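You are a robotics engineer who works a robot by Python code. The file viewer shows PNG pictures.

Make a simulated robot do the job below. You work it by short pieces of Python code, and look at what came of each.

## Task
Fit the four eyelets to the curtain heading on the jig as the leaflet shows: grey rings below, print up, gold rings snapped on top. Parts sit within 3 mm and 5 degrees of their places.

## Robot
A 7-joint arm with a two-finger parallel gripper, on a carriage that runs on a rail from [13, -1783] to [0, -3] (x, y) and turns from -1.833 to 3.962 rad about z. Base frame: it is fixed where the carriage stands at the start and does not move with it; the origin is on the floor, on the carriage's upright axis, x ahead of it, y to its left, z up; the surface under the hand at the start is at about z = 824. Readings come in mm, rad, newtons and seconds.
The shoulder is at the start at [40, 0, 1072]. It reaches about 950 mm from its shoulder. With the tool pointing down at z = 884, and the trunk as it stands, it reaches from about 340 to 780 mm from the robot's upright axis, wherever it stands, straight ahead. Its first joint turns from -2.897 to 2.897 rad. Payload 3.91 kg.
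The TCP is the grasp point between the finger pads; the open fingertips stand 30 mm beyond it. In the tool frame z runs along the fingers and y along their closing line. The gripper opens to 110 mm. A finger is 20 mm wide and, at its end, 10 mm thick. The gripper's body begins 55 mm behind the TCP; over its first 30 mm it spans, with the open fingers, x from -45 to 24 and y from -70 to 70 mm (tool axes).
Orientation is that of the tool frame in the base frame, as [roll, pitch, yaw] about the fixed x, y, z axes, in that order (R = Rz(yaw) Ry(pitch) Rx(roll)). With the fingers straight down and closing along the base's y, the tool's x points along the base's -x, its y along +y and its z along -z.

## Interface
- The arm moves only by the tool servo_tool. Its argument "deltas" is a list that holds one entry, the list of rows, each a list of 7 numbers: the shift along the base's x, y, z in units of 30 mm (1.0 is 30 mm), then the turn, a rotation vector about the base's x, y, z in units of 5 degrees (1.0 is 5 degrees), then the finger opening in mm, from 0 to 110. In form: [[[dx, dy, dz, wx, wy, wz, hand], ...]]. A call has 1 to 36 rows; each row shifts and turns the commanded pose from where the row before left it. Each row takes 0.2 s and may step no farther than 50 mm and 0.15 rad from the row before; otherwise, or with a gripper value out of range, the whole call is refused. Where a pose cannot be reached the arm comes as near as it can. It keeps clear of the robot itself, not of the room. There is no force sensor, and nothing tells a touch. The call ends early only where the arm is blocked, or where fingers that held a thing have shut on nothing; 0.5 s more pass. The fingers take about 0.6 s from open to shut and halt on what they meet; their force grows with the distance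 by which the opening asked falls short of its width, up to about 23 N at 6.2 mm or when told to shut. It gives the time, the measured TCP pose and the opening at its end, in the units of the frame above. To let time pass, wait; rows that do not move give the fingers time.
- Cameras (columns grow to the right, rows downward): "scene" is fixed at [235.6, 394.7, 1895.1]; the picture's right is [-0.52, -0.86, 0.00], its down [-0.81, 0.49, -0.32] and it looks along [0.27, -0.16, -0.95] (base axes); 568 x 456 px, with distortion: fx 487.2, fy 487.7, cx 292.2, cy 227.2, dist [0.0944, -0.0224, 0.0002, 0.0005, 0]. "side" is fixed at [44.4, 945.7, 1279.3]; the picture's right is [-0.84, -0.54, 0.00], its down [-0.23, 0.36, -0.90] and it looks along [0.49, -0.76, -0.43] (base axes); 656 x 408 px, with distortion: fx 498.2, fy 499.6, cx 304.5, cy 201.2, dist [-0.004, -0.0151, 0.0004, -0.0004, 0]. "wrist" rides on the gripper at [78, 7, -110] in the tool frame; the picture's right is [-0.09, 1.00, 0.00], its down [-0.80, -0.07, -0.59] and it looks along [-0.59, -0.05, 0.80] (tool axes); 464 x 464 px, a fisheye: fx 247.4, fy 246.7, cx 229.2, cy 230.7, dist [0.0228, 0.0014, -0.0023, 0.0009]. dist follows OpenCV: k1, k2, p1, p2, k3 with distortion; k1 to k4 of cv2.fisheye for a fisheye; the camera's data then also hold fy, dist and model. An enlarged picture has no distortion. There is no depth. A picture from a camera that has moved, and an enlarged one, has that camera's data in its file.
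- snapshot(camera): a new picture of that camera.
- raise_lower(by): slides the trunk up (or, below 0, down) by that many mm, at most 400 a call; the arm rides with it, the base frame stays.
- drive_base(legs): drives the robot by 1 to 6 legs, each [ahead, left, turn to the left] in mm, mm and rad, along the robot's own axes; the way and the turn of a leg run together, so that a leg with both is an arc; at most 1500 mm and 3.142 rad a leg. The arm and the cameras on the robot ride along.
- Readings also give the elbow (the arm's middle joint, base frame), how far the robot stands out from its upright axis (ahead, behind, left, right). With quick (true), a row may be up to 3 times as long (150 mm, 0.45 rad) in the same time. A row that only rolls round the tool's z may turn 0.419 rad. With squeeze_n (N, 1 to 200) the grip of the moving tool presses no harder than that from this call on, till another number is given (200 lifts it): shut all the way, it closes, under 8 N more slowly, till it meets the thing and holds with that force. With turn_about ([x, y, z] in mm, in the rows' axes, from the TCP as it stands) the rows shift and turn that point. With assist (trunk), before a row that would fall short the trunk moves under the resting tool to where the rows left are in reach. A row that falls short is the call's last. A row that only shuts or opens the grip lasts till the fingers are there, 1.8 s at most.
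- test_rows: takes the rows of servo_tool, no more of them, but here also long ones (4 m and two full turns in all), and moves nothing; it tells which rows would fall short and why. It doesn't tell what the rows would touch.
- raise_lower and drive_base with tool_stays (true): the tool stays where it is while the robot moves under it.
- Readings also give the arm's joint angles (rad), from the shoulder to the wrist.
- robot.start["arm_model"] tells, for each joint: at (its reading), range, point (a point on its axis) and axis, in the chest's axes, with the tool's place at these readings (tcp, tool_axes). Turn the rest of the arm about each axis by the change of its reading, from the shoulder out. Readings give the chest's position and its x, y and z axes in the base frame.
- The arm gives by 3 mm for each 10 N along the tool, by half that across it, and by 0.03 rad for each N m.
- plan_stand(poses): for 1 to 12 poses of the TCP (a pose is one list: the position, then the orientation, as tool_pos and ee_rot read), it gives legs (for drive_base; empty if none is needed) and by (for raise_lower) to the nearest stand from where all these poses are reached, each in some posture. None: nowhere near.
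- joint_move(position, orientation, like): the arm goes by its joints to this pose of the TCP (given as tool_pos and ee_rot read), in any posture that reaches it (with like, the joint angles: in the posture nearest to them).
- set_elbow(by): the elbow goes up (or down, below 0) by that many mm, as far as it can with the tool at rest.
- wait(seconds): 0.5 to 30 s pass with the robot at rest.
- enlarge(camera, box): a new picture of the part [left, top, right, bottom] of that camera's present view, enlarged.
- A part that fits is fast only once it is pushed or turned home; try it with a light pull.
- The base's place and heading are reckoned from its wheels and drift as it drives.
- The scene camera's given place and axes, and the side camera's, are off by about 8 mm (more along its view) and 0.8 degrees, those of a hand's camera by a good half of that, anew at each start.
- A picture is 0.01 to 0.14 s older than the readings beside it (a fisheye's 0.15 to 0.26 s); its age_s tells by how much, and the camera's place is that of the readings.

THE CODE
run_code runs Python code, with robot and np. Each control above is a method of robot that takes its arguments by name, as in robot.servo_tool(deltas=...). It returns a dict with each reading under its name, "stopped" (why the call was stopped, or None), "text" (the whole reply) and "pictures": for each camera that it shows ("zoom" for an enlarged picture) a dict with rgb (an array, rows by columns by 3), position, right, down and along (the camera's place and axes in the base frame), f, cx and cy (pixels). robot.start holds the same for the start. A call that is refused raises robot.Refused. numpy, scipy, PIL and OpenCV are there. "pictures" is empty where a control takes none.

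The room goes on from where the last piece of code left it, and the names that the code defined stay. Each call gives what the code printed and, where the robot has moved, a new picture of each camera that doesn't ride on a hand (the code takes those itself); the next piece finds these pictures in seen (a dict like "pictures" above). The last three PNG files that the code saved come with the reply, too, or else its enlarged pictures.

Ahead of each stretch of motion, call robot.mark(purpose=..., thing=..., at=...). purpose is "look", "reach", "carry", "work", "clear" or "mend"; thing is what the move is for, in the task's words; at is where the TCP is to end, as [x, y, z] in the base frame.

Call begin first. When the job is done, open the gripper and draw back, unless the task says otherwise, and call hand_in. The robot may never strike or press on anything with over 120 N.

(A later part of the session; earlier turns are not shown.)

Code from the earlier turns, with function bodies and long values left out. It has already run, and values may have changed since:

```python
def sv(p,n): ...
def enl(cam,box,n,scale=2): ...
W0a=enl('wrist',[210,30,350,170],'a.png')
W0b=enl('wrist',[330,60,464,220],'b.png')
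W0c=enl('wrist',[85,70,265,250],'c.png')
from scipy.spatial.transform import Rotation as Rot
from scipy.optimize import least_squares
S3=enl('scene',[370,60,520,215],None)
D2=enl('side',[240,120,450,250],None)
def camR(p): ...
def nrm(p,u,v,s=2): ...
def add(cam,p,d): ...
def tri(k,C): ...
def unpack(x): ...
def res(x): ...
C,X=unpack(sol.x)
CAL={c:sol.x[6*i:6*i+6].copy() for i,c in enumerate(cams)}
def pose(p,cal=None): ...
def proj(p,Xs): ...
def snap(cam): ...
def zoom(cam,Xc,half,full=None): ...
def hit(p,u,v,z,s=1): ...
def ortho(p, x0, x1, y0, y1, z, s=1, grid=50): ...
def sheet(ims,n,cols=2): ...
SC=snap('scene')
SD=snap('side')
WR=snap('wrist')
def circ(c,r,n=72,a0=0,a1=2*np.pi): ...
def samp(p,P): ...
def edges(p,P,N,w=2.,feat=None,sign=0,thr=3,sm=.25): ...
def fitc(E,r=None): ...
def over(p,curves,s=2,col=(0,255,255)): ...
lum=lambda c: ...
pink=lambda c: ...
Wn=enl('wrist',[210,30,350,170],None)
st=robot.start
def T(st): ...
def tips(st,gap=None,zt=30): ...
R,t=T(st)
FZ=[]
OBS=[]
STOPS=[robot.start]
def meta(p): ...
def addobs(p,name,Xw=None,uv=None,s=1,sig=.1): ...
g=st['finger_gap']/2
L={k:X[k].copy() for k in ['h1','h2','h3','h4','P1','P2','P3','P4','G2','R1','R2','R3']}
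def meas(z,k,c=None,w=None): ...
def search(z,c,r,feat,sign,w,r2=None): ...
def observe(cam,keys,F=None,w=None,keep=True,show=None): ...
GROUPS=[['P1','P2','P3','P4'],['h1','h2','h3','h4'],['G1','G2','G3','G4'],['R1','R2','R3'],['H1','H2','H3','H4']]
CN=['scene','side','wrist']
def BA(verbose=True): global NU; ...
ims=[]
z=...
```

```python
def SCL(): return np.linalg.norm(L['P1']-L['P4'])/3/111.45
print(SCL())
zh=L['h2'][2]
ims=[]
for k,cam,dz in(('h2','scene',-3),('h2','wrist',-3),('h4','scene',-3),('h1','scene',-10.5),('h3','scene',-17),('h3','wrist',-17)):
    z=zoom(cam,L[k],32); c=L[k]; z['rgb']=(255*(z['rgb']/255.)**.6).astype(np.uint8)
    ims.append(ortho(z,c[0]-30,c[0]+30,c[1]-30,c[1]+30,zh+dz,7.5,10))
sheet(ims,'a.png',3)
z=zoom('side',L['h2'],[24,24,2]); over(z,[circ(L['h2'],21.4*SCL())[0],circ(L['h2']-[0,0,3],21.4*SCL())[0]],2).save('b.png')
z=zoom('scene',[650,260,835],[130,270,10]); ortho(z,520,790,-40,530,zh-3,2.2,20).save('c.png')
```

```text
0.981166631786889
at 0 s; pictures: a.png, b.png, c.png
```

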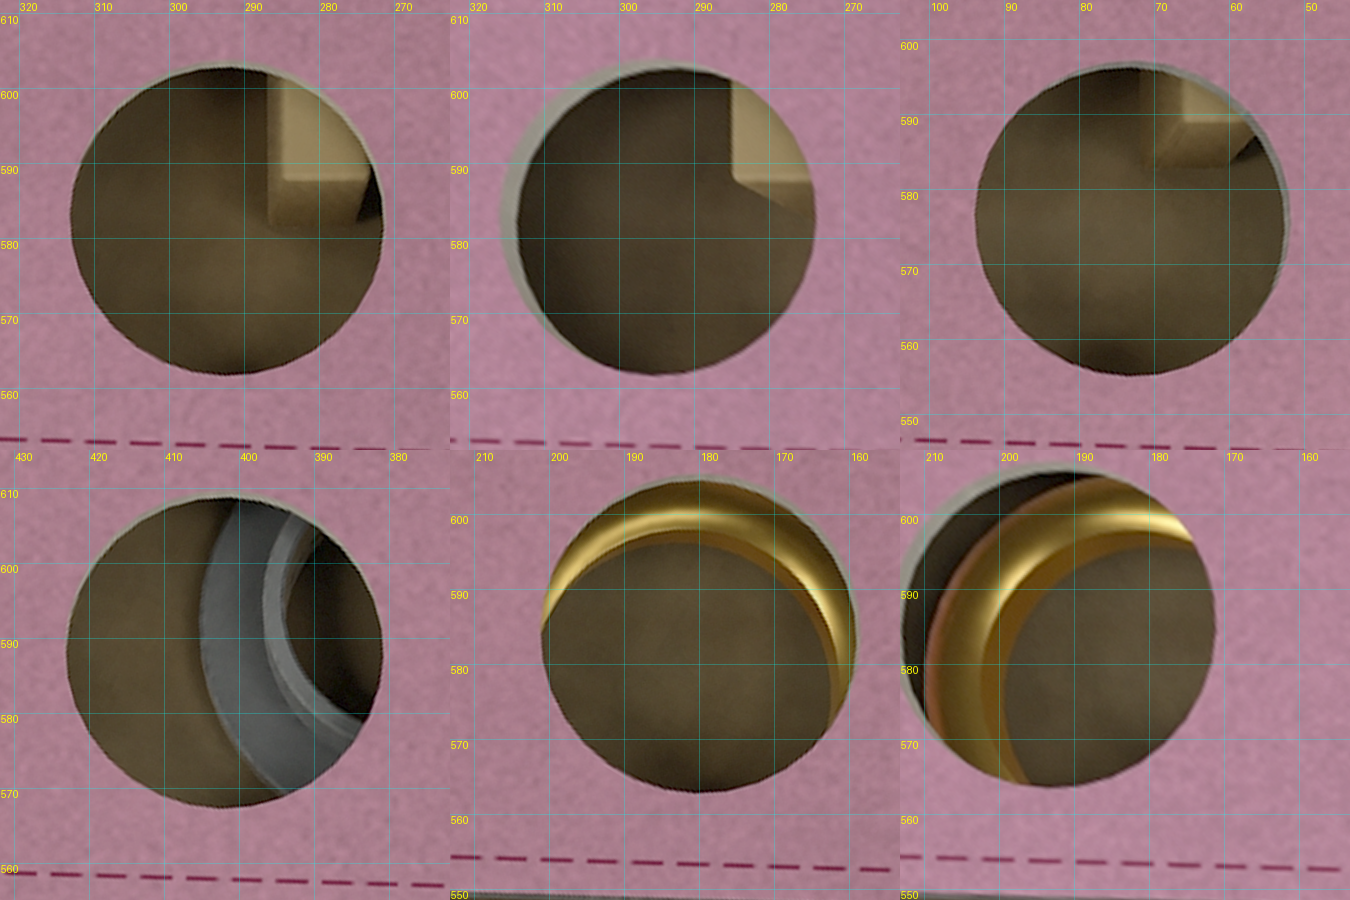

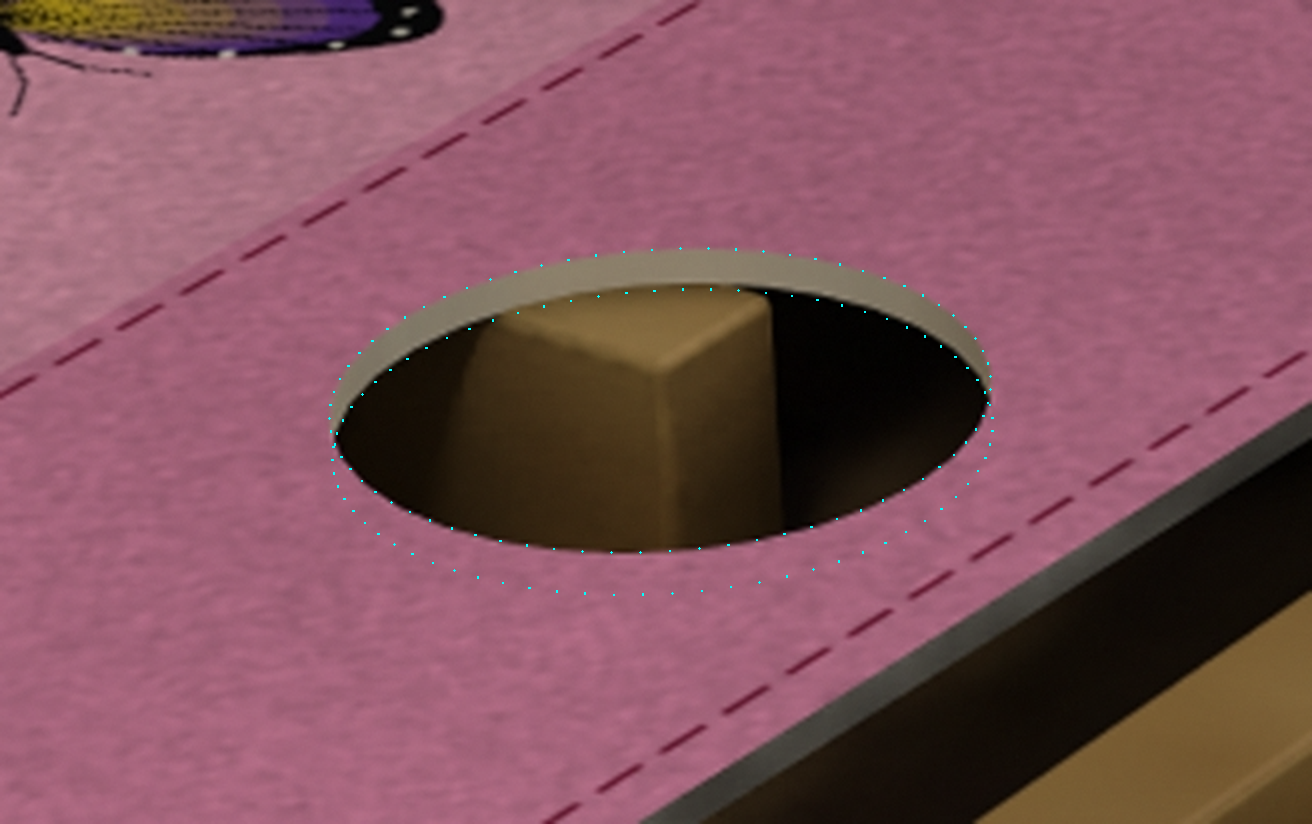

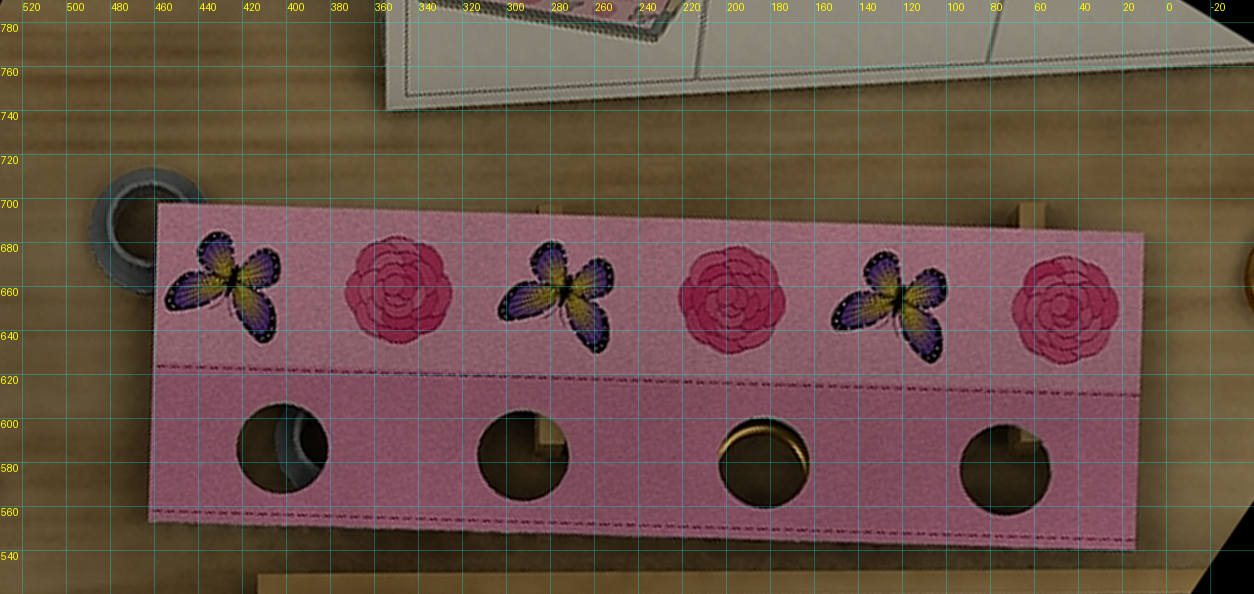

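```python
from scipy.spatial.transform import Slerp
R0=np.diag([-1.,1,-1])
def RR(yaw,tilt=0):  # degrees; tilt>0: fingertips lean outward (along the yawed +x)
    return (Rot.from_euler('z',yaw,degrees=True)*Rot.from_euler('y',-tilt,degrees=True)).as_matrix()@R0
CUR={'st':robot.start,'R':T(robot.start)[0],'p':T(robot.start)[1],'g':110.}
def plan(wps,v=45,w=.135,blend=30,acc=.4,dec=.3):
    P=[CUR['p']];Rs=[CUR['R']];G=[CUR['g']]
    for p,R,g in wps:
        P.append(np.array(p,float) if p is not None else P[-1]);Rs.append(R if R is not None else Rs[-1]);G.append(g if g is not None else G[-1])
    P=np.array(P);n=len(P)-1; ln=np.maximum(np.linalg.norm(np.diff(P,axis=0),axis=1),1e-6)
    u=np.linspace(0,n,400*n+1); lin=lambda u:np.stack([np.interp(u,range(n+1),P[:,k]) for k in range(3)],-1); Q=lin(u)
    for i in range(1,n):
        a=min(.5,blend/ln[i-1]);b=min(.5,blend/ln[i]); m=(u>i-a)&(u<i+b); s=np.interp(u[m],[i-a,i,i+b],[0,.5,1])[:,None]
        Q[m]=(1-s)**2*lin(i-a)+2*s*(1-s)*P[i]+s*s*lin(i+b)
    sl=Slerp(range(n+1),Rot.from_matrix(Rs)); RQ=sl(u)
    c=np.r_[0,np.cumsum(np.maximum(np.linalg.norm(np.diff(Q,axis=0),axis=1)/v,(RQ[1:]*RQ[:-1].inv()).magnitude()/w)+1e-9)]
    N=1
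    while True:
        k=np.arange(N); sp=np.minimum(1,np.minimum((k+.7)*acc,(N-k-.5)*dec))
        if sp.sum()>=c[-1]: break
        N+=1
    uu=np.interp(np.r_[0,np.cumsum(sp)]/sp.sum()*c[-1],c,u); uu[-1]=n
    PP=np.stack([np.interp(uu,u,Q[:,k]) for k in range(3)],-1); R_=sl(uu)
    gg=[G[min(n,int(np.ceil(x-1e-9)))] for x in uu[1:]]
    rows=np.c_[np.diff(PP,axis=0)/30,(R_[1:]*R_[:-1].inv()).as_rotvec()/np.radians(5),gg]
    return rows,P[-1],Rs[-1],G[-1]
def report(r):
    R,t=T(r); print('t',r['t'],'stop',r['stopped'],'pos',t,'err',(t-CUR['p']).round(1),'rot err mrad',(1e3*Rot.from_matrix(R@CUR['R'].T).as_rotvec()).round(1),'gap',r['finger_gap'],'q',r['joint angles'],'chest',r['chest position'])
def go(wps,squeeze=None,test=False,**kw):
    rows,p,R,g=plan(wps,**kw)
    if test: print(len(rows),robot.test_rows(deltas=[rows[:36].tolist()])['text']); return rows
    ex={} if squeeze is None else dict(squeeze_n=squeeze)
    for i in range(0,len(rows),36):
        r=robot.servo_tool(deltas=[rows[i:i+36].tolist()],**ex)
        if r['stopped']: print(r['text']); break
    CUR.update(st=r,p=p,R=R,g=g); report(r); return r
def grip(g,squeeze=None):
    ex={} if squeeze is None else dict(squeeze_n=squeeze)
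    r=robot.servo_tool(deltas=[[[0,0,0,0,0,0,g]]],**ex); CUR.update(st=r,g=g); report(r); return r
def yawof(a,b): d=a-b; return np.degrees(np.arctan2(-d[0],d[1]))
m=(L['h3']+L['h4'])/2; tgt=m+[0,0,30+35]
robot.mark(purpose='reach',thing='curtain heading',at=(m+[0,0,22]).tolist())
r=go([(tgt+[-8,-15,50],RR(yawof(L['h1'],L['h4'])),92),(tgt,None,None)])
print(r['text']); STOPS.append(r)
W=snap('wrist'); over(W,[circ(L[k],21*SCL())[0] for k in('h1','h2','h3','h4')]+[circ(L[k],13*SCL())[0] for k in('P1','P2','P3','P4')]).save('a.png')
```

```text
t 2.6 stop None pos [576.2 129.6 907.4] err [-0.7  1.  -1.8] rot err mrad [-0.5  2.  -3.6] gap 92.1 q [-0.166, 0.693, 0.101, 1.667, -0.094, 0.787, 0.342] chest [-0.0, -1.1, 1072.3]
t: 2.6
tool_pos: [576.2, 129.6, 907.4]
ee_rot: [-3.141, -0.002, 3.108]
finger_gap: 92.1
joint angles: [-0.166, 0.693, 0.101, 1.667, -0.094, 0.787, 0.342]
elbow: [308.7, 47.9, 1341.2]
joints allow a turn about the tool's z of: [3.491, -4.014]
trunk travel left (down, up): [-517.0, 73.0]
robot x, y, heading: [-3.7, 1.4, -0.006]
stands out: [632.0, 209.0, 245.0, 1994.0]
chest position: [-0.0, -1.1, 1072.3]
chest axes: [[1.0, 0.0, 0.0], [0.0, 1.0, 0.0], [0.0, 0.0, 1.0]]
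at 3 s; pictures: scene, side, a.png
```

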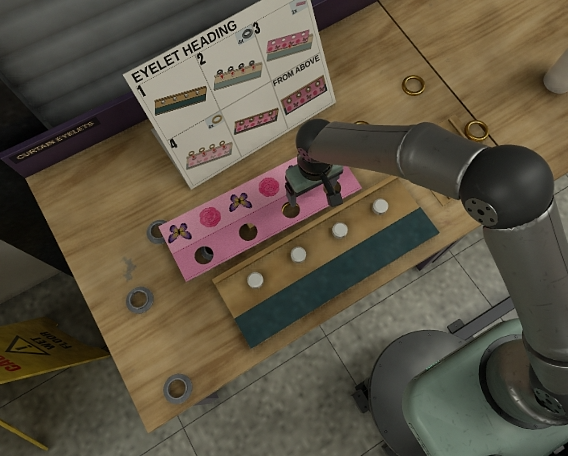

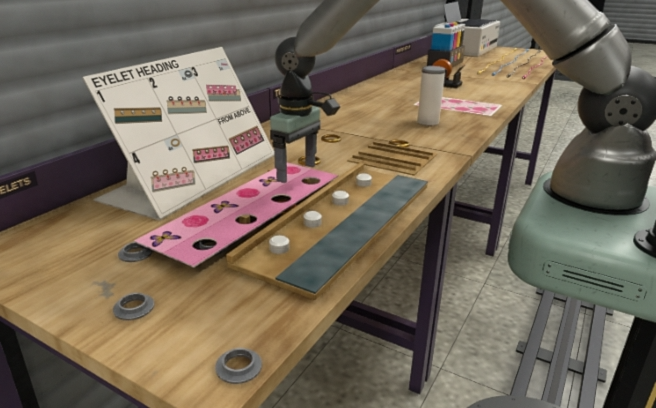

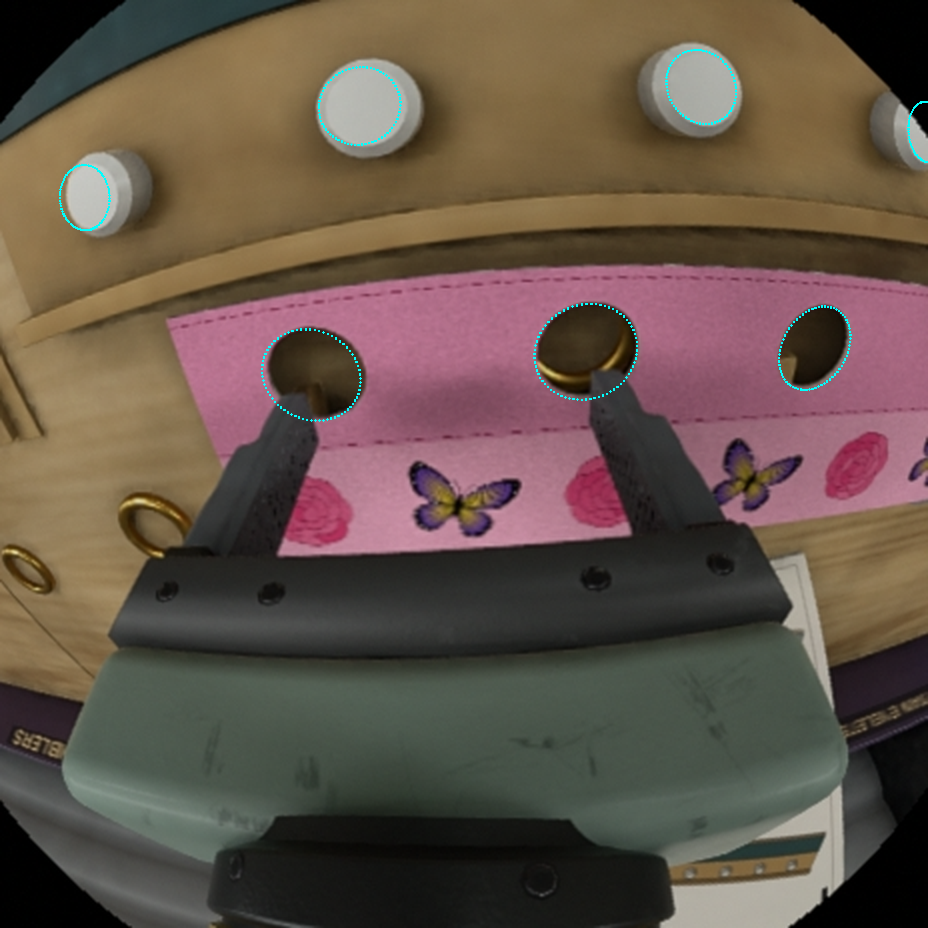

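```python
Rt,tt=T(robot.start); MR=Rt.T@camR(WR); Mt=Rt.T@(WR['position']-tt); print(Mt)
def now():
    W=snap('wrist'); R=camR(W)@MR.T; t=W['position']-R@Mt
    return dict(tool_pos=t,ee_rot=Rot.from_matrix(R).as_euler('xyz'),finger_gap=CUR['st']['finger_gap']),W
s_,W=now(); print(s_); STOPS[-1]=s_
def meas(z,k,c=None,w=None):
    c=np.array(L[k] if c is None else c,float); s=SCL()
    if k[0] in 'hH':
        for ww in (w or 4,1): f=fitc(edges(z,*circ(c,21.4*s),ww,pink,1,thr=15),21.4*s); c[:2]=f[:2]
    elif k[0]=='P':
        c=search(z,c,13.15*s,lum,-1,w or 3)
        f=fitc(edges(z,*circ(c,13.15*s),.7,lum,0),13.15*s); c[:2]=f[:2]
    elif k[0] in 'Gg':
        c=search(z,c,17.8*s,lum,1,w or 3,r2=20.4*s)
        f=fitc(edges(z,*circ(c,17.8*s),.7,lum,1),17.8*s); c[:2]=f[:2]
    return c,f
observe('wrist',['h1','h2','h3','h4','P2','P3','P4'],W,w=4,show='a.png')
BA(); print(SCL()*111.45)
```

```text
[  77.583    5.388 -108.474]
{'tool_pos': array([576.658, 130.808, 908.633]), 'ee_rot': array([-3.14 ,  0.   ,  3.108]), 'finger_gap': 92.1}
code9:17: RuntimeWarning: Mean of empty slice.
  c0=E[:,:2].mean(0)
numpy/_core/_methods.py:136: RuntimeWarning: invalid value encountered in divide
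  ret = um.true_divide(
h1 wrist fail Initial guess is outside of provided bounds
wrist h2 [581.37 292.53 844.21] [-0.48 -0.06] [ 0.25 72.  ] False
wrist h3 [578.49 184.57 844.21] [-0.07  1.29] [ 0.22 63.  ] False
wrist h4 [575.22  76.32 844.22] [-0.06  2.35] [ 0.27 62.  ] False
wrist P2 [479.7  224.42 852.64] [0.84 0.64] [ 0.22 72.  ] False
wrist P3 [480.38 116.56 852.68] [0.89 2.05] [ 0.22 72.  ] False
wrist P4 [481.06   8.62 852.7 ] [0.94 3.44] [ 0.1 67. ] True
G1 [369.68 583.22 824.7 ] [ 4.33  6.36 33.86]
G2 [576.84 572.83 824.7 ] [10.83  6.03 33.86]
P1 [478.54 336.47 850.09] [0.68 0.72 0.59]
P2 [479.15 226.16 850.05] [0.54 0.56 0.58]
P3 [479.79 116.02 850.09] [0.47 0.45 0.58]
P4 [480.44   5.87 850.12] [0.5  0.42 0.57]
R1 [ 590.9  -123.9   822.63] [0.91 0.77 0.81]
R2 [ 411.91 -124.82  822.65] [0.81 0.77 0.81]
R3 [ 412.6  -293.47  822.65] [1.04 0.96 0.81]
h1 [586.21 405.77 841.6 ] [0.81 0.85 0.65]
h2 [582.94 295.56 841.56] [0.65 0.69 0.65]
h3 [579.63 185.38 841.56] [0.53 0.55 0.64]
h4 [576.34  75.22 841.57] [0.5  0.47 0.64]
cost 19.534856014038184 n 42
[[ 5.202 -3.555  9.709  3.074 -0.49  -2.273]
 [ 4.95   1.801  7.468 -2.272  0.558  3.635]
 [ 3.437 -2.07  -2.816 -2.084  5.329 -1.244]]
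[[ 0.05  0.13 -0.06  0.29 -0.21 -0.27]
 [-0.04 -0.1   0.08 -0.18  0.11  0.05]]
[('wrist', (-10, -54.9, 30), 0, array([-2.6, -1.5])), ('side', (10, 54.9, 30), 0, array([-2.8,  1. ]))]
110.20390932901262
at 3 s; pictures: a.png
```

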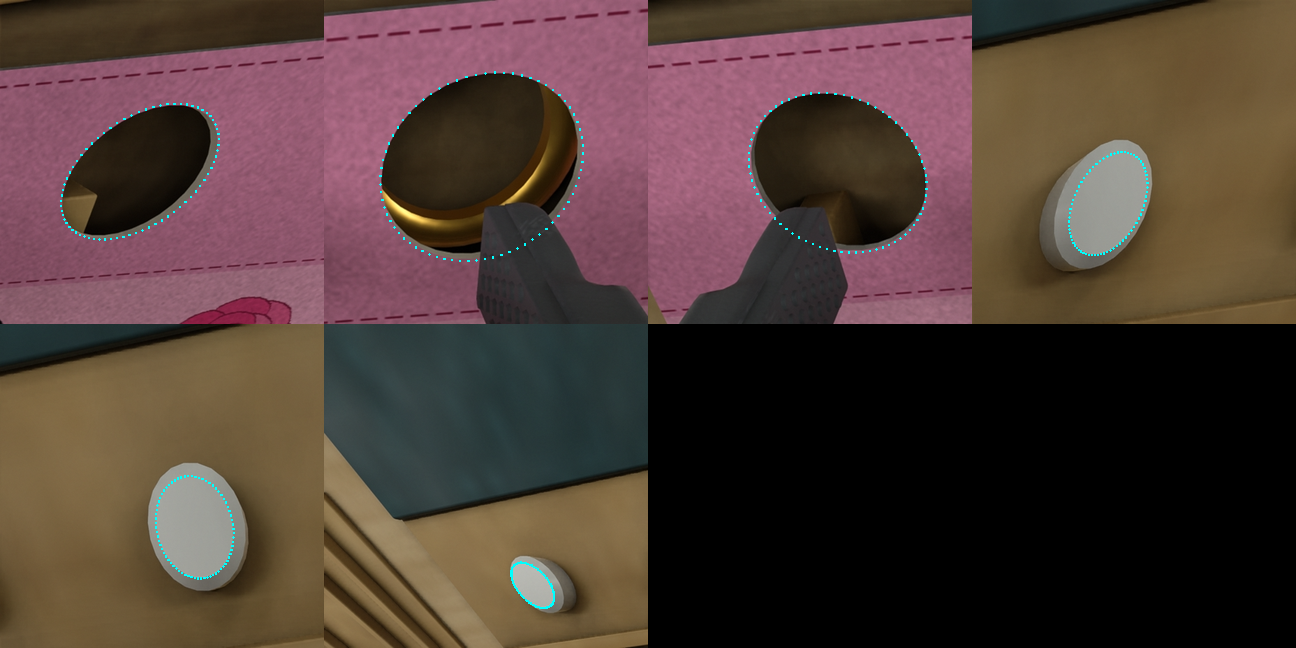

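```python
import inspect,warnings
warnings.filterwarnings('ignore')
AM=robot.start['arm_model']
def FK(q,chest_z=1072.):
    R=np.array(AM['tool_axes']).T; t=np.array(AM['tcp'],float)
    for i in range(6,-1,-1):
        a=np.array(AM['axis'][i]); a=a/np.linalg.norm(a); Q=Rot.from_rotvec(a*(q[i]-AM['at'][i])).as_matrix(); c=np.array(AM['point'][i]); t=c+Q@(t-c); R=Q@R
    return R,t+[0,0,chest_z]
Mt=np.array([78.,7,-110])
def fromcam(W):
    R=camR(W)@MR.T; return dict(tool_pos=W['position']-R@Mt,ee_rot=Rot.from_matrix(R).as_euler('xyz'),finger_gap=CUR['st']['finger_gap'])
def now():
    W=snap('wrist'); return fromcam(W),W
for s,w_ in((robot.start,WR),(CUR['st'],W)):
    R,t=FK(s['joint angles']); print('FK',t,Rot.from_matrix(R).as_euler('xyz').round(4)*1e3,'read',s['tool_pos'],s['ee_rot'],'cam',fromcam(w_)['tool_pos'])
    print('  mount by FK',R.T@(w_['position']-t),(R.T@camR(w_)).T.round(4).ravel())
    R,t=T(s); print('  mount by read',R.T@(w_['position']-t),(R.T@camR(w_)).T.round(4).ravel())
```

```text
FK [ 486.14   -73.759 1160.774] [ 3141.4    -0.2 -3140.2] read [485.9, -73.8, 1161.7] [3.141, 0.001, -3.14] cam [ 486.321  -75.41  1160.174]
  mount by FK [  77.952    5.293 -109.311] [-0.09   0.996 -0.001 -0.801 -0.073 -0.595 -0.593 -0.053  0.804]
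  mount by read [  77.583    5.388 -108.474] [-0.09   0.996 -0.    -0.801 -0.072 -0.594 -0.592 -0.053  0.804]
FK [576.464 130.339 907.61 ] [-3139.5    -0.1  3109.7] read [576.2, 129.6, 907.4] [-3.141, -0.002, 3.108] cam [577.021 129.181 907.109]
  mount by FK [  77.406    5.863 -109.497] [-0.091  0.996 -0.001 -0.801 -0.074 -0.594 -0.592 -0.053  0.804]
  mount by read [  77.388    6.647 -109.549] [-0.09   0.996  0.    -0.8   -0.072 -0.596 -0.593 -0.054  0.803]
at 3 s; pictures: none, as the robot has not moved
```

```python
LOG=[]
def fuse(s,W):
    Rf,tf=FK(s['joint angles'],0); tf=tf+np.array(s['chest position']); Rr,tr=T(s); Rc,tc=T(fromcam(W))
    LOG.append(np.r_[tr,tr-tf,tc-tf])
    t=.4*tf+.3*tr+.3*tc if np.linalg.norm((tr+tc)/2-tf)<2 else (tr+tc)/2
    return dict(tool_pos=t,ee_rot=Rot.from_matrix([Rf,Rr,Rc]).mean([.4,.2,.4]).as_euler('xyz'),finger_gap=s['finger_gap'])
def setpose(p,s):
    R,t=T(s); Rc=R@MR; p['position']=t+R@Mt; p['right'],p['down'],p['along']=Rc.T; return p
_snap=snap; _zoom=zoom
def now():
    W=_snap('wrist'); CUR['est']=fuse(CUR['st'],W); return CUR['est'],setpose(W,CUR['est'])
def snap(cam): return now()[1] if cam=='wrist' else _snap(cam)
def zoom(cam,Xc,half,full=None):
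    full=full or snap(cam); p=_zoom(cam,Xc,half,full)
    return setpose(p,CUR['est']) if cam=='wrist' else p
STOPS[0]=fuse(robot.start,WR); STOPS[1],W=now()
OBS[:]=[o for o in OBS if o['stop']==0]
for o in OBS:
    if o['cam']=='wrist': R,t=T(STOPS[0]); o['R']=R@MR; o['t']=t+R@Mt
def BA(verbose=True):
    global NU,FG
    ks=sorted({o['name'] for o in OBS if isinstance(o['name'],str)}); ns=len(STOPS); TR=np.array([T(s)[0] for s in STOPS]); Tt=np.array([T(s)[1] for s in STOPS])
    L0=np.array([L[k] for k in ks]); ci=np.array([CN.index(o['cam']) for o in OBS]); j=np.array([o['stop'] for o in OBS])
    oR=np.array([o['R'] for o in OBS]); ot=np.array([o['t'] for o in OBS]); oE=np.array([o['E']/o['sig'] for o in OBS])
    isL=np.array([isinstance(o['name'],str) for o in OBS]); li=np.array([ks.index(o['name']) if isinstance(o['name'],str) else 0 for o in OBS]); tp=np.array([(0,0,0) if isinstance(o['name'],str) else o['name'] for o in OBS],float)
    mv=lambda A,b:np.einsum('nij,nj->ni',A,b)
    def f(x):
        fg=x[-2:]; x=x[:-2]
        cal=x[:18].reshape(3,6); dR=Rot.from_rotvec(cal[:,3:]).as_matrix()
        nu=x[18:18+6*ns].reshape(ns,6); nR=Rot.from_rotvec(nu[:,3:]).as_matrix(); Xa=x[18+6*ns:].reshape(-1,3); Xl=dict(zip(ks,Xa))
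        R=oR@dR[ci]; t=ot+mv(oR,cal[ci,:3]); w=ci==2
        R[w]=(nR[j]@R)[w]; t[w]=(Tt[j]+mv(nR[j],t-Tt[j])+nu[j,:3])[w]
        P=np.where(isL[:,None],Xa[li],Tt[j]+mv(nR[j]@TR[j],tp+np.sign(tp)*[fg[0],fg[1],0])+nu[j,:3])
        r=[mv(oE,mv(R.transpose(0,2,1),P-t)).ravel(),fg/.4]
        r.append((cal/(np.array([1,1,.55])[:,None]*[5,5,8,.008,.008,.008])).ravel())
        r.append((nu/[.4,.4,.4,.001,.001,.001]).ravel()); r.append(((Xa-L0)/50).ravel())
        for grp in GROUPS:
            z=np.array([Xl[k][2] for k in grp if k in Xl])
            if len(z)>1: r.append((z-z.mean())/.1)
        return np.concatenate(r)
    s=least_squares(f,np.r_[np.concatenate([CAL[c] for c in CN]),np.zeros(6*ns),L0.ravel(),0,0],x_scale='jac',loss='soft_l1',f_scale=2)
    for i,c in enumerate(CN): CAL[c]=s.x[6*i:6*i+6].copy()
    NU=s.x[18:18+6*ns].reshape(ns,6); FG=s.x[-2:]
    sd=np.sqrt(np.diag(np.linalg.inv(s.jac.T@s.jac)))[18+6*ns:-2].reshape(-1,3)
    for k,v,e in zip(ks,s.x[18+6*ns:-2].reshape(-1,3),sd):
        L[k]=v.copy()
        if verbose is True or (verbose and k in verbose): print(k,v.round(2),e.round(2))
    print('cost',round(s.cost,1),'n',len(OBS),'finger',FG,'pitch',SCL()*111.45); print(s.x[:18].reshape(3,6)*[1,1,1,1e3,1e3,1e3]); print((NU*[1,1,1,1e3,1e3,1e3])[-4:].round(2))
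    print([(o['cam'],o['name'],o['stop'],e.round(1)) for o,e in zip(OBS,s.fun[:2*len(OBS)].reshape(-1,2)) if abs(e).max()>3])
BA(False)
o_=observe('wrist',['h2','h3','h4','P2','P3','P4'],W,w=4,keep=False)
def freefit(cam,keys,F):
    for k in keys:
        z=zoom(cam,L[k],26,F); c,f=meas(z,k,w=4)
        E=edges(z,*circ(c,f[2]),1.2,pink if k[0] in 'hH' else lum,1 if k[0] in 'hH' else 0,thr=15 if k[0] in 'hH' else 3); f=fitc(E); c[:2]=f[:2]; print(k,f); addobs(z,k,c,sig=.08)
n0=len(OBS); freefit('wrist',['h2','h3','h4','P2','P3','P4'],W); BA(False)
del OBS[n0:]; freefit('wrist',['h2','h3','h4','P2','P3','P4'],W)
for k in('G1','G2'):
    z=zoom('scene',L[k],30); L[k]=hit(z,*proj(z,L[k]),L['h1'][2]-11.1)
observe('side',['G1','G2']); BA()
```

```text
cost 9.5 n 41 finger [-0.282  1.012] pitch 110.52963863441987
[[ 3.881 -2.35   7.64   3.614  1.102 -1.958]
 [ 4.513  2.214  5.381 -2.716  1.601  2.964]
 [ 2.216 -2.18  -3.018 -1.202  4.132 -1.277]]
[[ 0.02  0.05  0.03  0.23 -0.11 -0.19]
 [ 0.   -0.   -0.   -0.    0.    0.  ]]
[]
wrist h2 [582.26 295.12 840.55] [-0.34 -0.44] [ 0.05 72.  ] True
wrist h3 [579.04 184.28 840.56] [-0.2  -0.79] [ 0.04 63.  ] True
wrist h4 [575.82  73.57 840.57] [-0.09 -1.02] [ 0.05 62.  ] True
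wrist P2 [477.9  225.38 849.21] [-0.58 -0.71] [ 0.04 72.  ] True
wrist P3 [478.66 114.56 849.24] [-0.42 -1.06] [ 0.04 72.  ] True
wrist P4 [479.35   3.76 849.25] [-0.35 -1.33] [ 0.07 66.  ] True
h2 [582.253 295.081  21.232   0.015  72.   ]
h3 [579.1   184.333  21.284   0.029  63.   ]
h4 [575.792  73.542  21.241   0.026  62.   ]
P2 [477.903 225.365  13.036   0.046  69.   ]
P3 [478.662 114.558  13.032   0.041  72.   ]
P4 [479.369   3.625  13.175   0.095  67.   ]
cost 10.5 n 47 finger [-0.303  0.889] pitch 110.21175855017458
[[ 4.813 -3.064 10.142  3.375  1.143 -2.091]
 [ 5.205  0.976  8.342 -3.035  1.619  2.529]
 [ 2.261 -2.188 -2.642 -0.974  3.83  -0.966]]
[[-0.01 -0.06 -0.01  0.05 -0.02  0.26]
 [ 0.02  0.12  0.04  0.21 -0.09 -0.52]]
[]
h2 [582.048 294.221  21.135   0.025  72.   ]
h3 [578.764 184.042  21.138   0.028  63.   ]
h4 [575.49   73.939  21.128   0.025  62.   ]
P2 [478.248 224.865  12.952   0.049  67.   ]
P3 [478.927 114.751  12.961   0.041  72.   ]
P4 [479.577   4.5    13.103   0.101  68.   ]
side G1 [369.06 579.87 830.2 ] [ 0.65 -1.06] [ 0.1 72. ] True
side G2 [574.98 569.88 830.2 ] [ 0.7  -0.57] [ 0.16 72.  ] False
G1 [368.29 580.72 831.31] [1.04 1.12 0.74]
G2 [573.95 570.24 831.31] [1.02 1.06 0.76]
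P1 [477.78 335.32 850.02] [0.65 0.66 0.58]
P2 [478.34 225.05 850.  ] [0.53 0.5  0.57]
P3 [478.95 114.92 850.02] [0.47 0.39 0.57]
P4 [479.56   4.72 850.04] [0.49 0.37 0.57]
R1 [ 589.99 -125.26  822.47] [0.87 0.73 0.81]
R2 [ 410.94 -126.13  822.49] [0.79 0.75 0.81]
R3 [ 411.57 -295.07  822.49] [0.98 0.96 0.81]
h1 [585.48 404.5  841.32] [0.76 0.76 0.59]
h2 [582.16 294.34 841.31] [0.62 0.59 0.59]
h3 [578.83 184.18 841.31] [0.52 0.44 0.59]
h4 [575.51  74.03 841.32] [0.49 0.36 0.58]
cost 10.4 n 48 finger [-0.303  0.884] pitch 110.20447148875691
[[ 4.903 -3.247 10.172  3.229  1.07  -2.08 ]
 [ 5.193  0.912  8.376 -3.074  1.631  2.516]
 [ 2.269 -2.201 -2.626 -1.021  3.784 -1.017]]
[[-0.02 -0.05 -0.01  0.13 -0.02  0.22]
 [ 0.03  0.12  0.03  0.12 -0.09 -0.48]]
[]
at 3 s; pictures: 147_zoom.png, 149_zoom.png, 150_zoom.png
```

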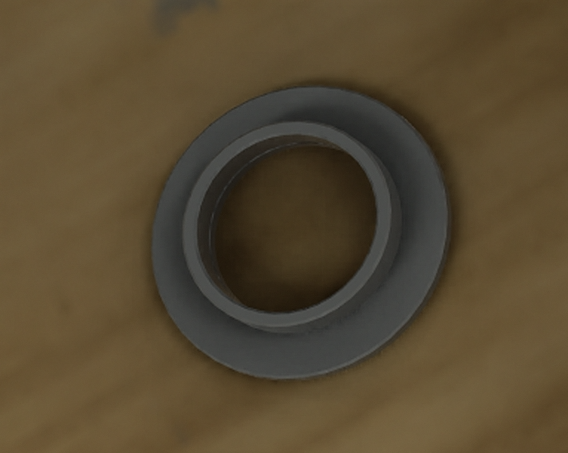

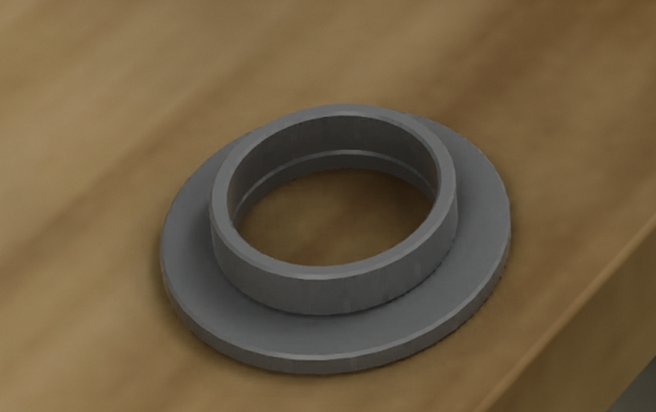

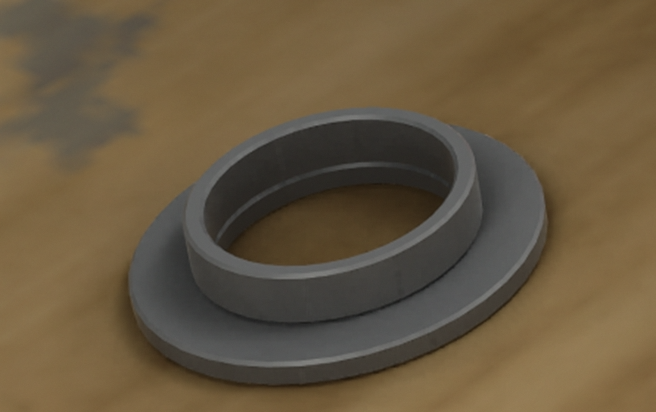

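```python
def fix(nu=None):
    R,t=T(CUR['est'])
    if nu is not None: R=Rot.from_rotvec(nu[3:]).as_matrix()@R; t=t+nu[:3]
    print('rebase by',(t-CUR['p']).round(2),(1e3*Rot.from_matrix(R@CUR['R'].T).as_rotvec()).round(1)); CUR['p']=t; CUR['R']=R
fix(NU[-1])
m=(L['h3']+L['h4'])/2
go([(m+[0,0,23],RR(yawof(L['h1'],L['h4'])),86)],v=25)
grip(0,18)
s_,W=now(); print(s_)
observe('wrist',['h2','h3','h4'],W,keep=False); observe('scene',['h1','h2'],keep=False)
sheet([zoom('wrist',L['h4'],30,W),zoom('wrist',L['h3'],30,W),zoom('side',L['h3'],30),zoom('side',L['h4'],30)],'a.png')
```

```text
rebase by [-0.35  0.83 -1.67] [-1.3  0.4 -3.3]
t 3.9 stop None pos [578.7 127.1 866.3] err [ 1.5 -2.   2. ] rot err mrad [-1.6  0.   5.6] gap 86.0 q [-0.166, 0.766, 0.094, 1.67, -0.101, 0.71, 0.337] chest [0.1, -1.1, 1072.3]
t 4.9 stop None pos [577.9 128.2 866.7] err [ 0.7 -0.9  2.4] rot err mrad [-1.6  0.   5.6] gap 69.0 q [-0.166, 0.764, 0.094, 1.672, -0.101, 0.71, 0.335] chest [-0.1, -1.1, 1072.3]
{'tool_pos': array([577.514, 127.471, 866.75 ]), 'ee_rot': array([-3.14 ,  0.   ,  3.118]), 'finger_gap': 69.0}
wrist h2 [582.45 293.79 841.31] [ 0.29 -0.55] [ 0.1 72. ] True
wrist h3 [579.44 182.78 841.31] [ 0.61 -1.4 ] [ 0.09 54.  ] True
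wrist h4 [576.56  71.75 841.32] [ 1.05 -2.28] [ 0.07 50.  ] True
scene h1 [584.28 402.1  841.32] [-1.2  -2.39] [ 0.05 72.  ] True
scene h2 [581.39 291.81 841.31] [-0.77 -2.53] [ 0.04 72.  ] True
at 5 s; pictures: scene, side, a.png
```

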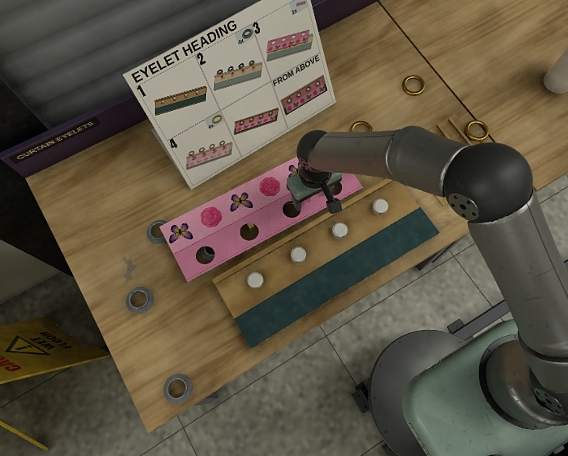

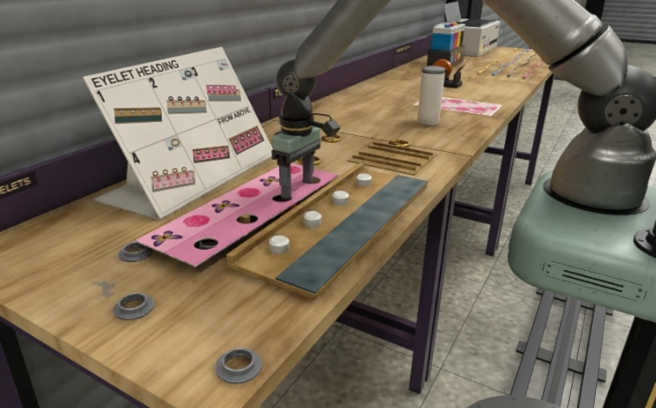

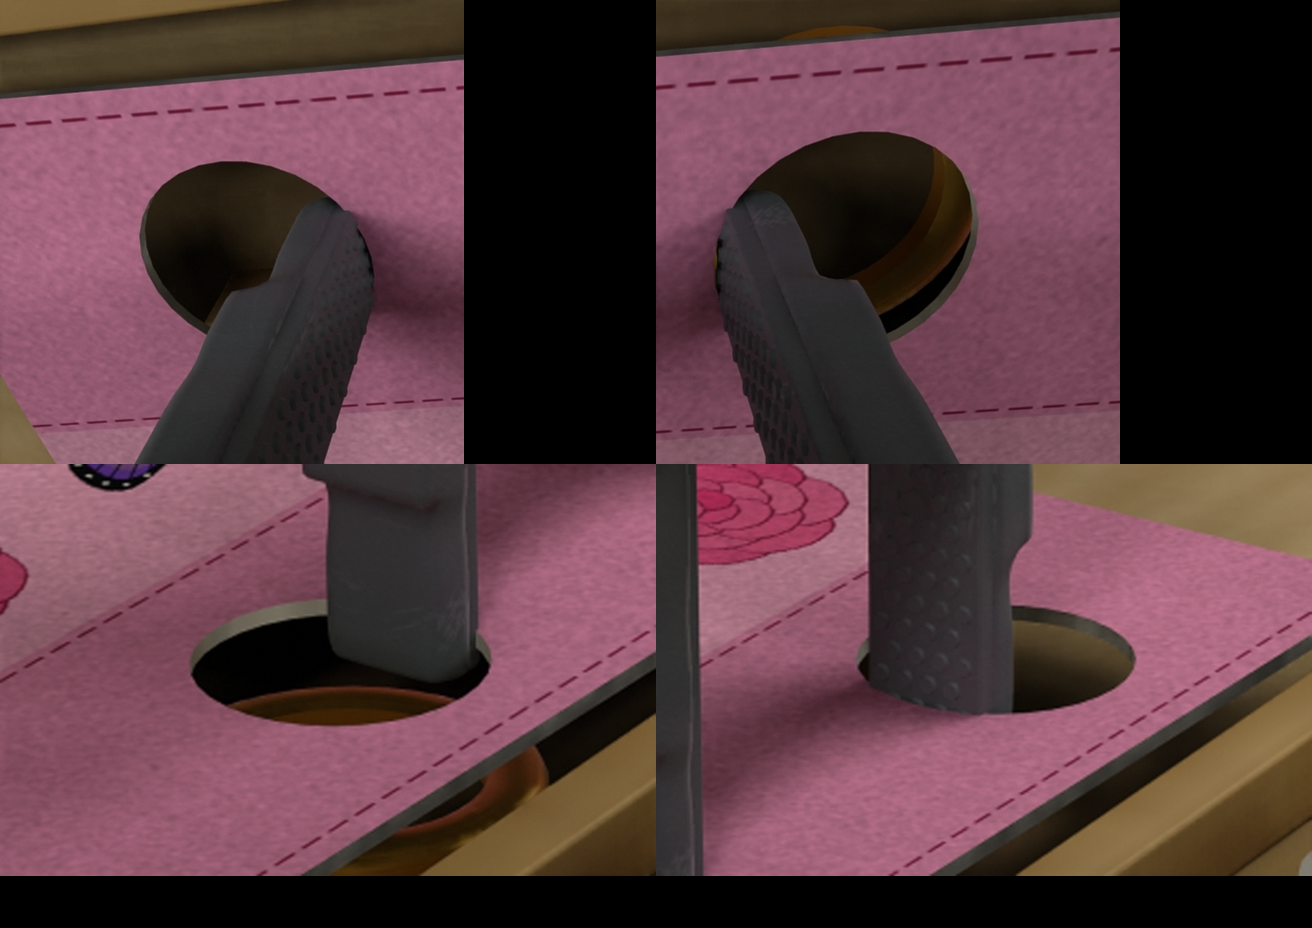

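```python
CUR['p']=CUR['p']-np.array([-0.35,0.83,-1.67]); CUR['R']=Rot.from_rotvec(np.array([1.3,-.4,3.3])*1e-3).as_matrix()@CUR['R']
p0=CUR['p'].copy()
robot.mark(purpose='carry',thing='curtain heading (aside, to uncover the grey rings)',at=[574,p0[1]-135,p0[2]])
go([(p0+[0,0,7],None,None)],v=15)
s_,W=now(); print(s_)
def tri2(items):
    A=np.zeros((3,3));b=np.zeros(3)
    for p,c in items:
        t=pose(p)[1]; d=c-t; d/=np.linalg.norm(d); M=np.eye(3)-np.outer(d,d); A+=M;b+=M@t
    return np.linalg.solve(A,b)
def stereo(k,c,cams=('scene','side'),w=5,it=2):
    c=np.array(c,float); Z=[zoom(cam,c,32) for cam in cams]
    for i in range(it):
        ms=[meas(z,k,c,w if i==0 else 1.5) for z in Z]; c=tri2([(z,m[0]) for z,m in zip(Z,ms)])
    print(k,c.round(2),[m[1][3:].round(2) for m in ms]); return c
for k in('h1','h2'): stereo(k,L[k]+[-1,-2.4,6])
for k in('h3','h4'): stereo(k,L[k]+[0,-2.4,6],('wrist','side'))
enl('side',[115,130,355,280],'a.png');
```

```text
t 5.7 stop None pos [577.  127.1 871.3] err [-0.5 -1.2 -1.7] rot err mrad [-4.9  0.5  2.3] gap 69.1 q [-0.168, 0.756, 0.094, 1.67, -0.101, 0.723, 0.337] chest [-0.1, -1.1, 1072.3]
{'tool_pos': array([577.007, 127.507, 871.837]), 'ee_rot': array([-3.138, -0.001,  3.118]), 'finger_gap': 69.1}
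h1 [584.7  402.73 846.29] [array([ 0.05, 72.  ]), array([ 0.05, 72.  ])]
h2 [581.86 292.53 846.55] [array([ 0.04, 72.  ]), array([ 0.05, 72.  ])]
h3 [578.76 182.62 846.81] [array([ 0.05, 53.  ]), array([ 0.06, 59.  ])]
h4 [576.04  71.95 846.85] [array([ 0.05, 50.  ]), array([ 0.05, 59.  ])]
at 6 s; pictures: scene, side, a.png
```

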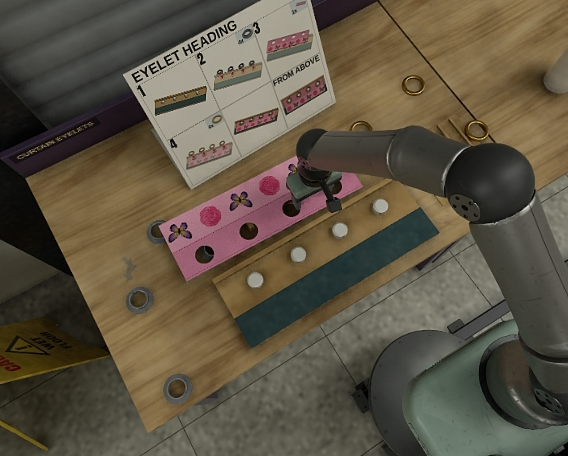

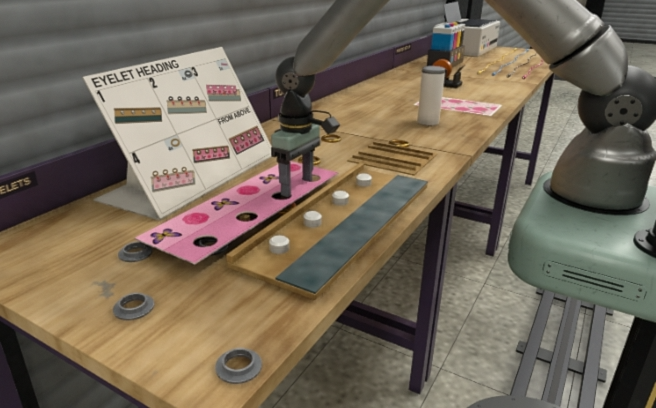

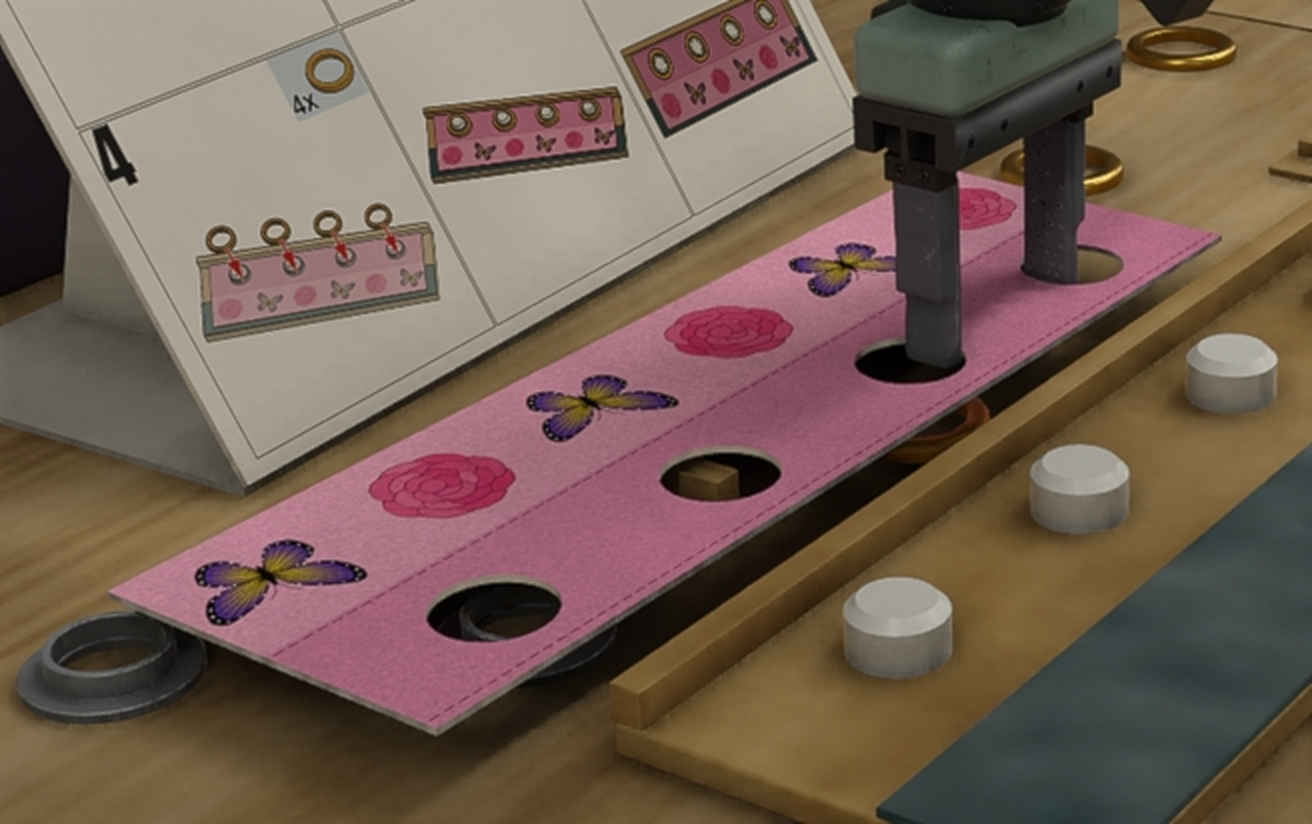

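```python
Rn=Rot.from_euler('z',1.4,degrees=True).as_matrix()@CUR['R']
go([([575,p0[1]-40,p0[2]+11],Rn,None),([574,p0[1]-135,p0[2]+10],None,None),([574,p0[1]-135,p0[2]],None,None)],v=30,blend=10)
robot.mark(purpose='clear',thing='curtain heading',at=CUR['p'].tolist())
grip(86)
s_,W=now()
L['G4']=stereo('G4',[591,380,831.3],w=7); L['G3']=stereo('G3',[692,465,831.3],w=7); stereo('G2',L['G2']); stereo('G1',L['G1'])
for i in range(2): stereo('h',[574,268-110.2*i,841.3])
ortho(snap('scene'),300,830,-380,700,825,1.2).save('a.png')
print(np.array(LOG).round(1))
```

```text
t 7.8 stop None pos [573.6  -5.5 865.9] err [-0.4  1.2 -0.1] rot err mrad [-3.9 -0.6 -5.2] gap 69.1 q [0.082, 0.73, 0.096, 1.747, -0.106, 0.67, 0.084] chest [-0.1, -1.1, 1072.3]
t 8.3 stop None pos [573.7  -5.4 865.8] err [-0.3  1.3 -0.2] rot err mrad [-2.9  1.4  4. ] gap 86.1 q [0.084, 0.73, 0.098, 1.747, -0.108, 0.67, 0.077] chest [-0.0, -1.1, 1072.3]
G4 [595.22 379.24 830.73] [array([ 0.04, 71.  ]), array([ 0.16, 72.  ])]
G3 [692.87 465.38 830.51] [array([ 0.05, 71.  ]), array([ 0.18, 72.  ])]
G2 [574.17 570.39 830.89] [array([ 0.05, 72.  ]), array([ 0.15, 72.  ])]
G1 [368.26 580.64 831.35] [array([ 0.09, 72.  ]), array([ 0.16, 71.  ])]
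h [575.65 269.07 841.23] [array([ 0.05, 72.  ]), array([ 0.05, 72.  ])]
h [574.59 158.88 841.29] [array([ 0.04, 72.  ]), array([ 0.05, 72.  ])]
[[ 485.9  -73.8 1161.7   -0.2    1.1    0.6    0.2   -0.6   -0.9]
 [ 576.2  129.6  907.4   -0.3    0.4   -0.5    0.6   -0.1   -0.8]
 [ 577.9  128.2  866.7    0.5    1.3   -0.5   -0.1    0.7   -1.1]
 [ 577.   127.1  871.3   -0.1   -0.5   -0.9   -0.2    0.3   -0.3]
 [ 577.   127.1  871.3   -0.1   -0.5   -0.9   -0.2    0.3   -0.3]
 [ 577.   127.1  871.3   -0.1   -0.5   -0.9   -0.2    0.3   -0.3]
 [ 573.7   -5.4  865.8    0.4    1.8   -0.7    1.2    1.8    0.4]]
at 8 s; pictures: scene, side, a.png
```

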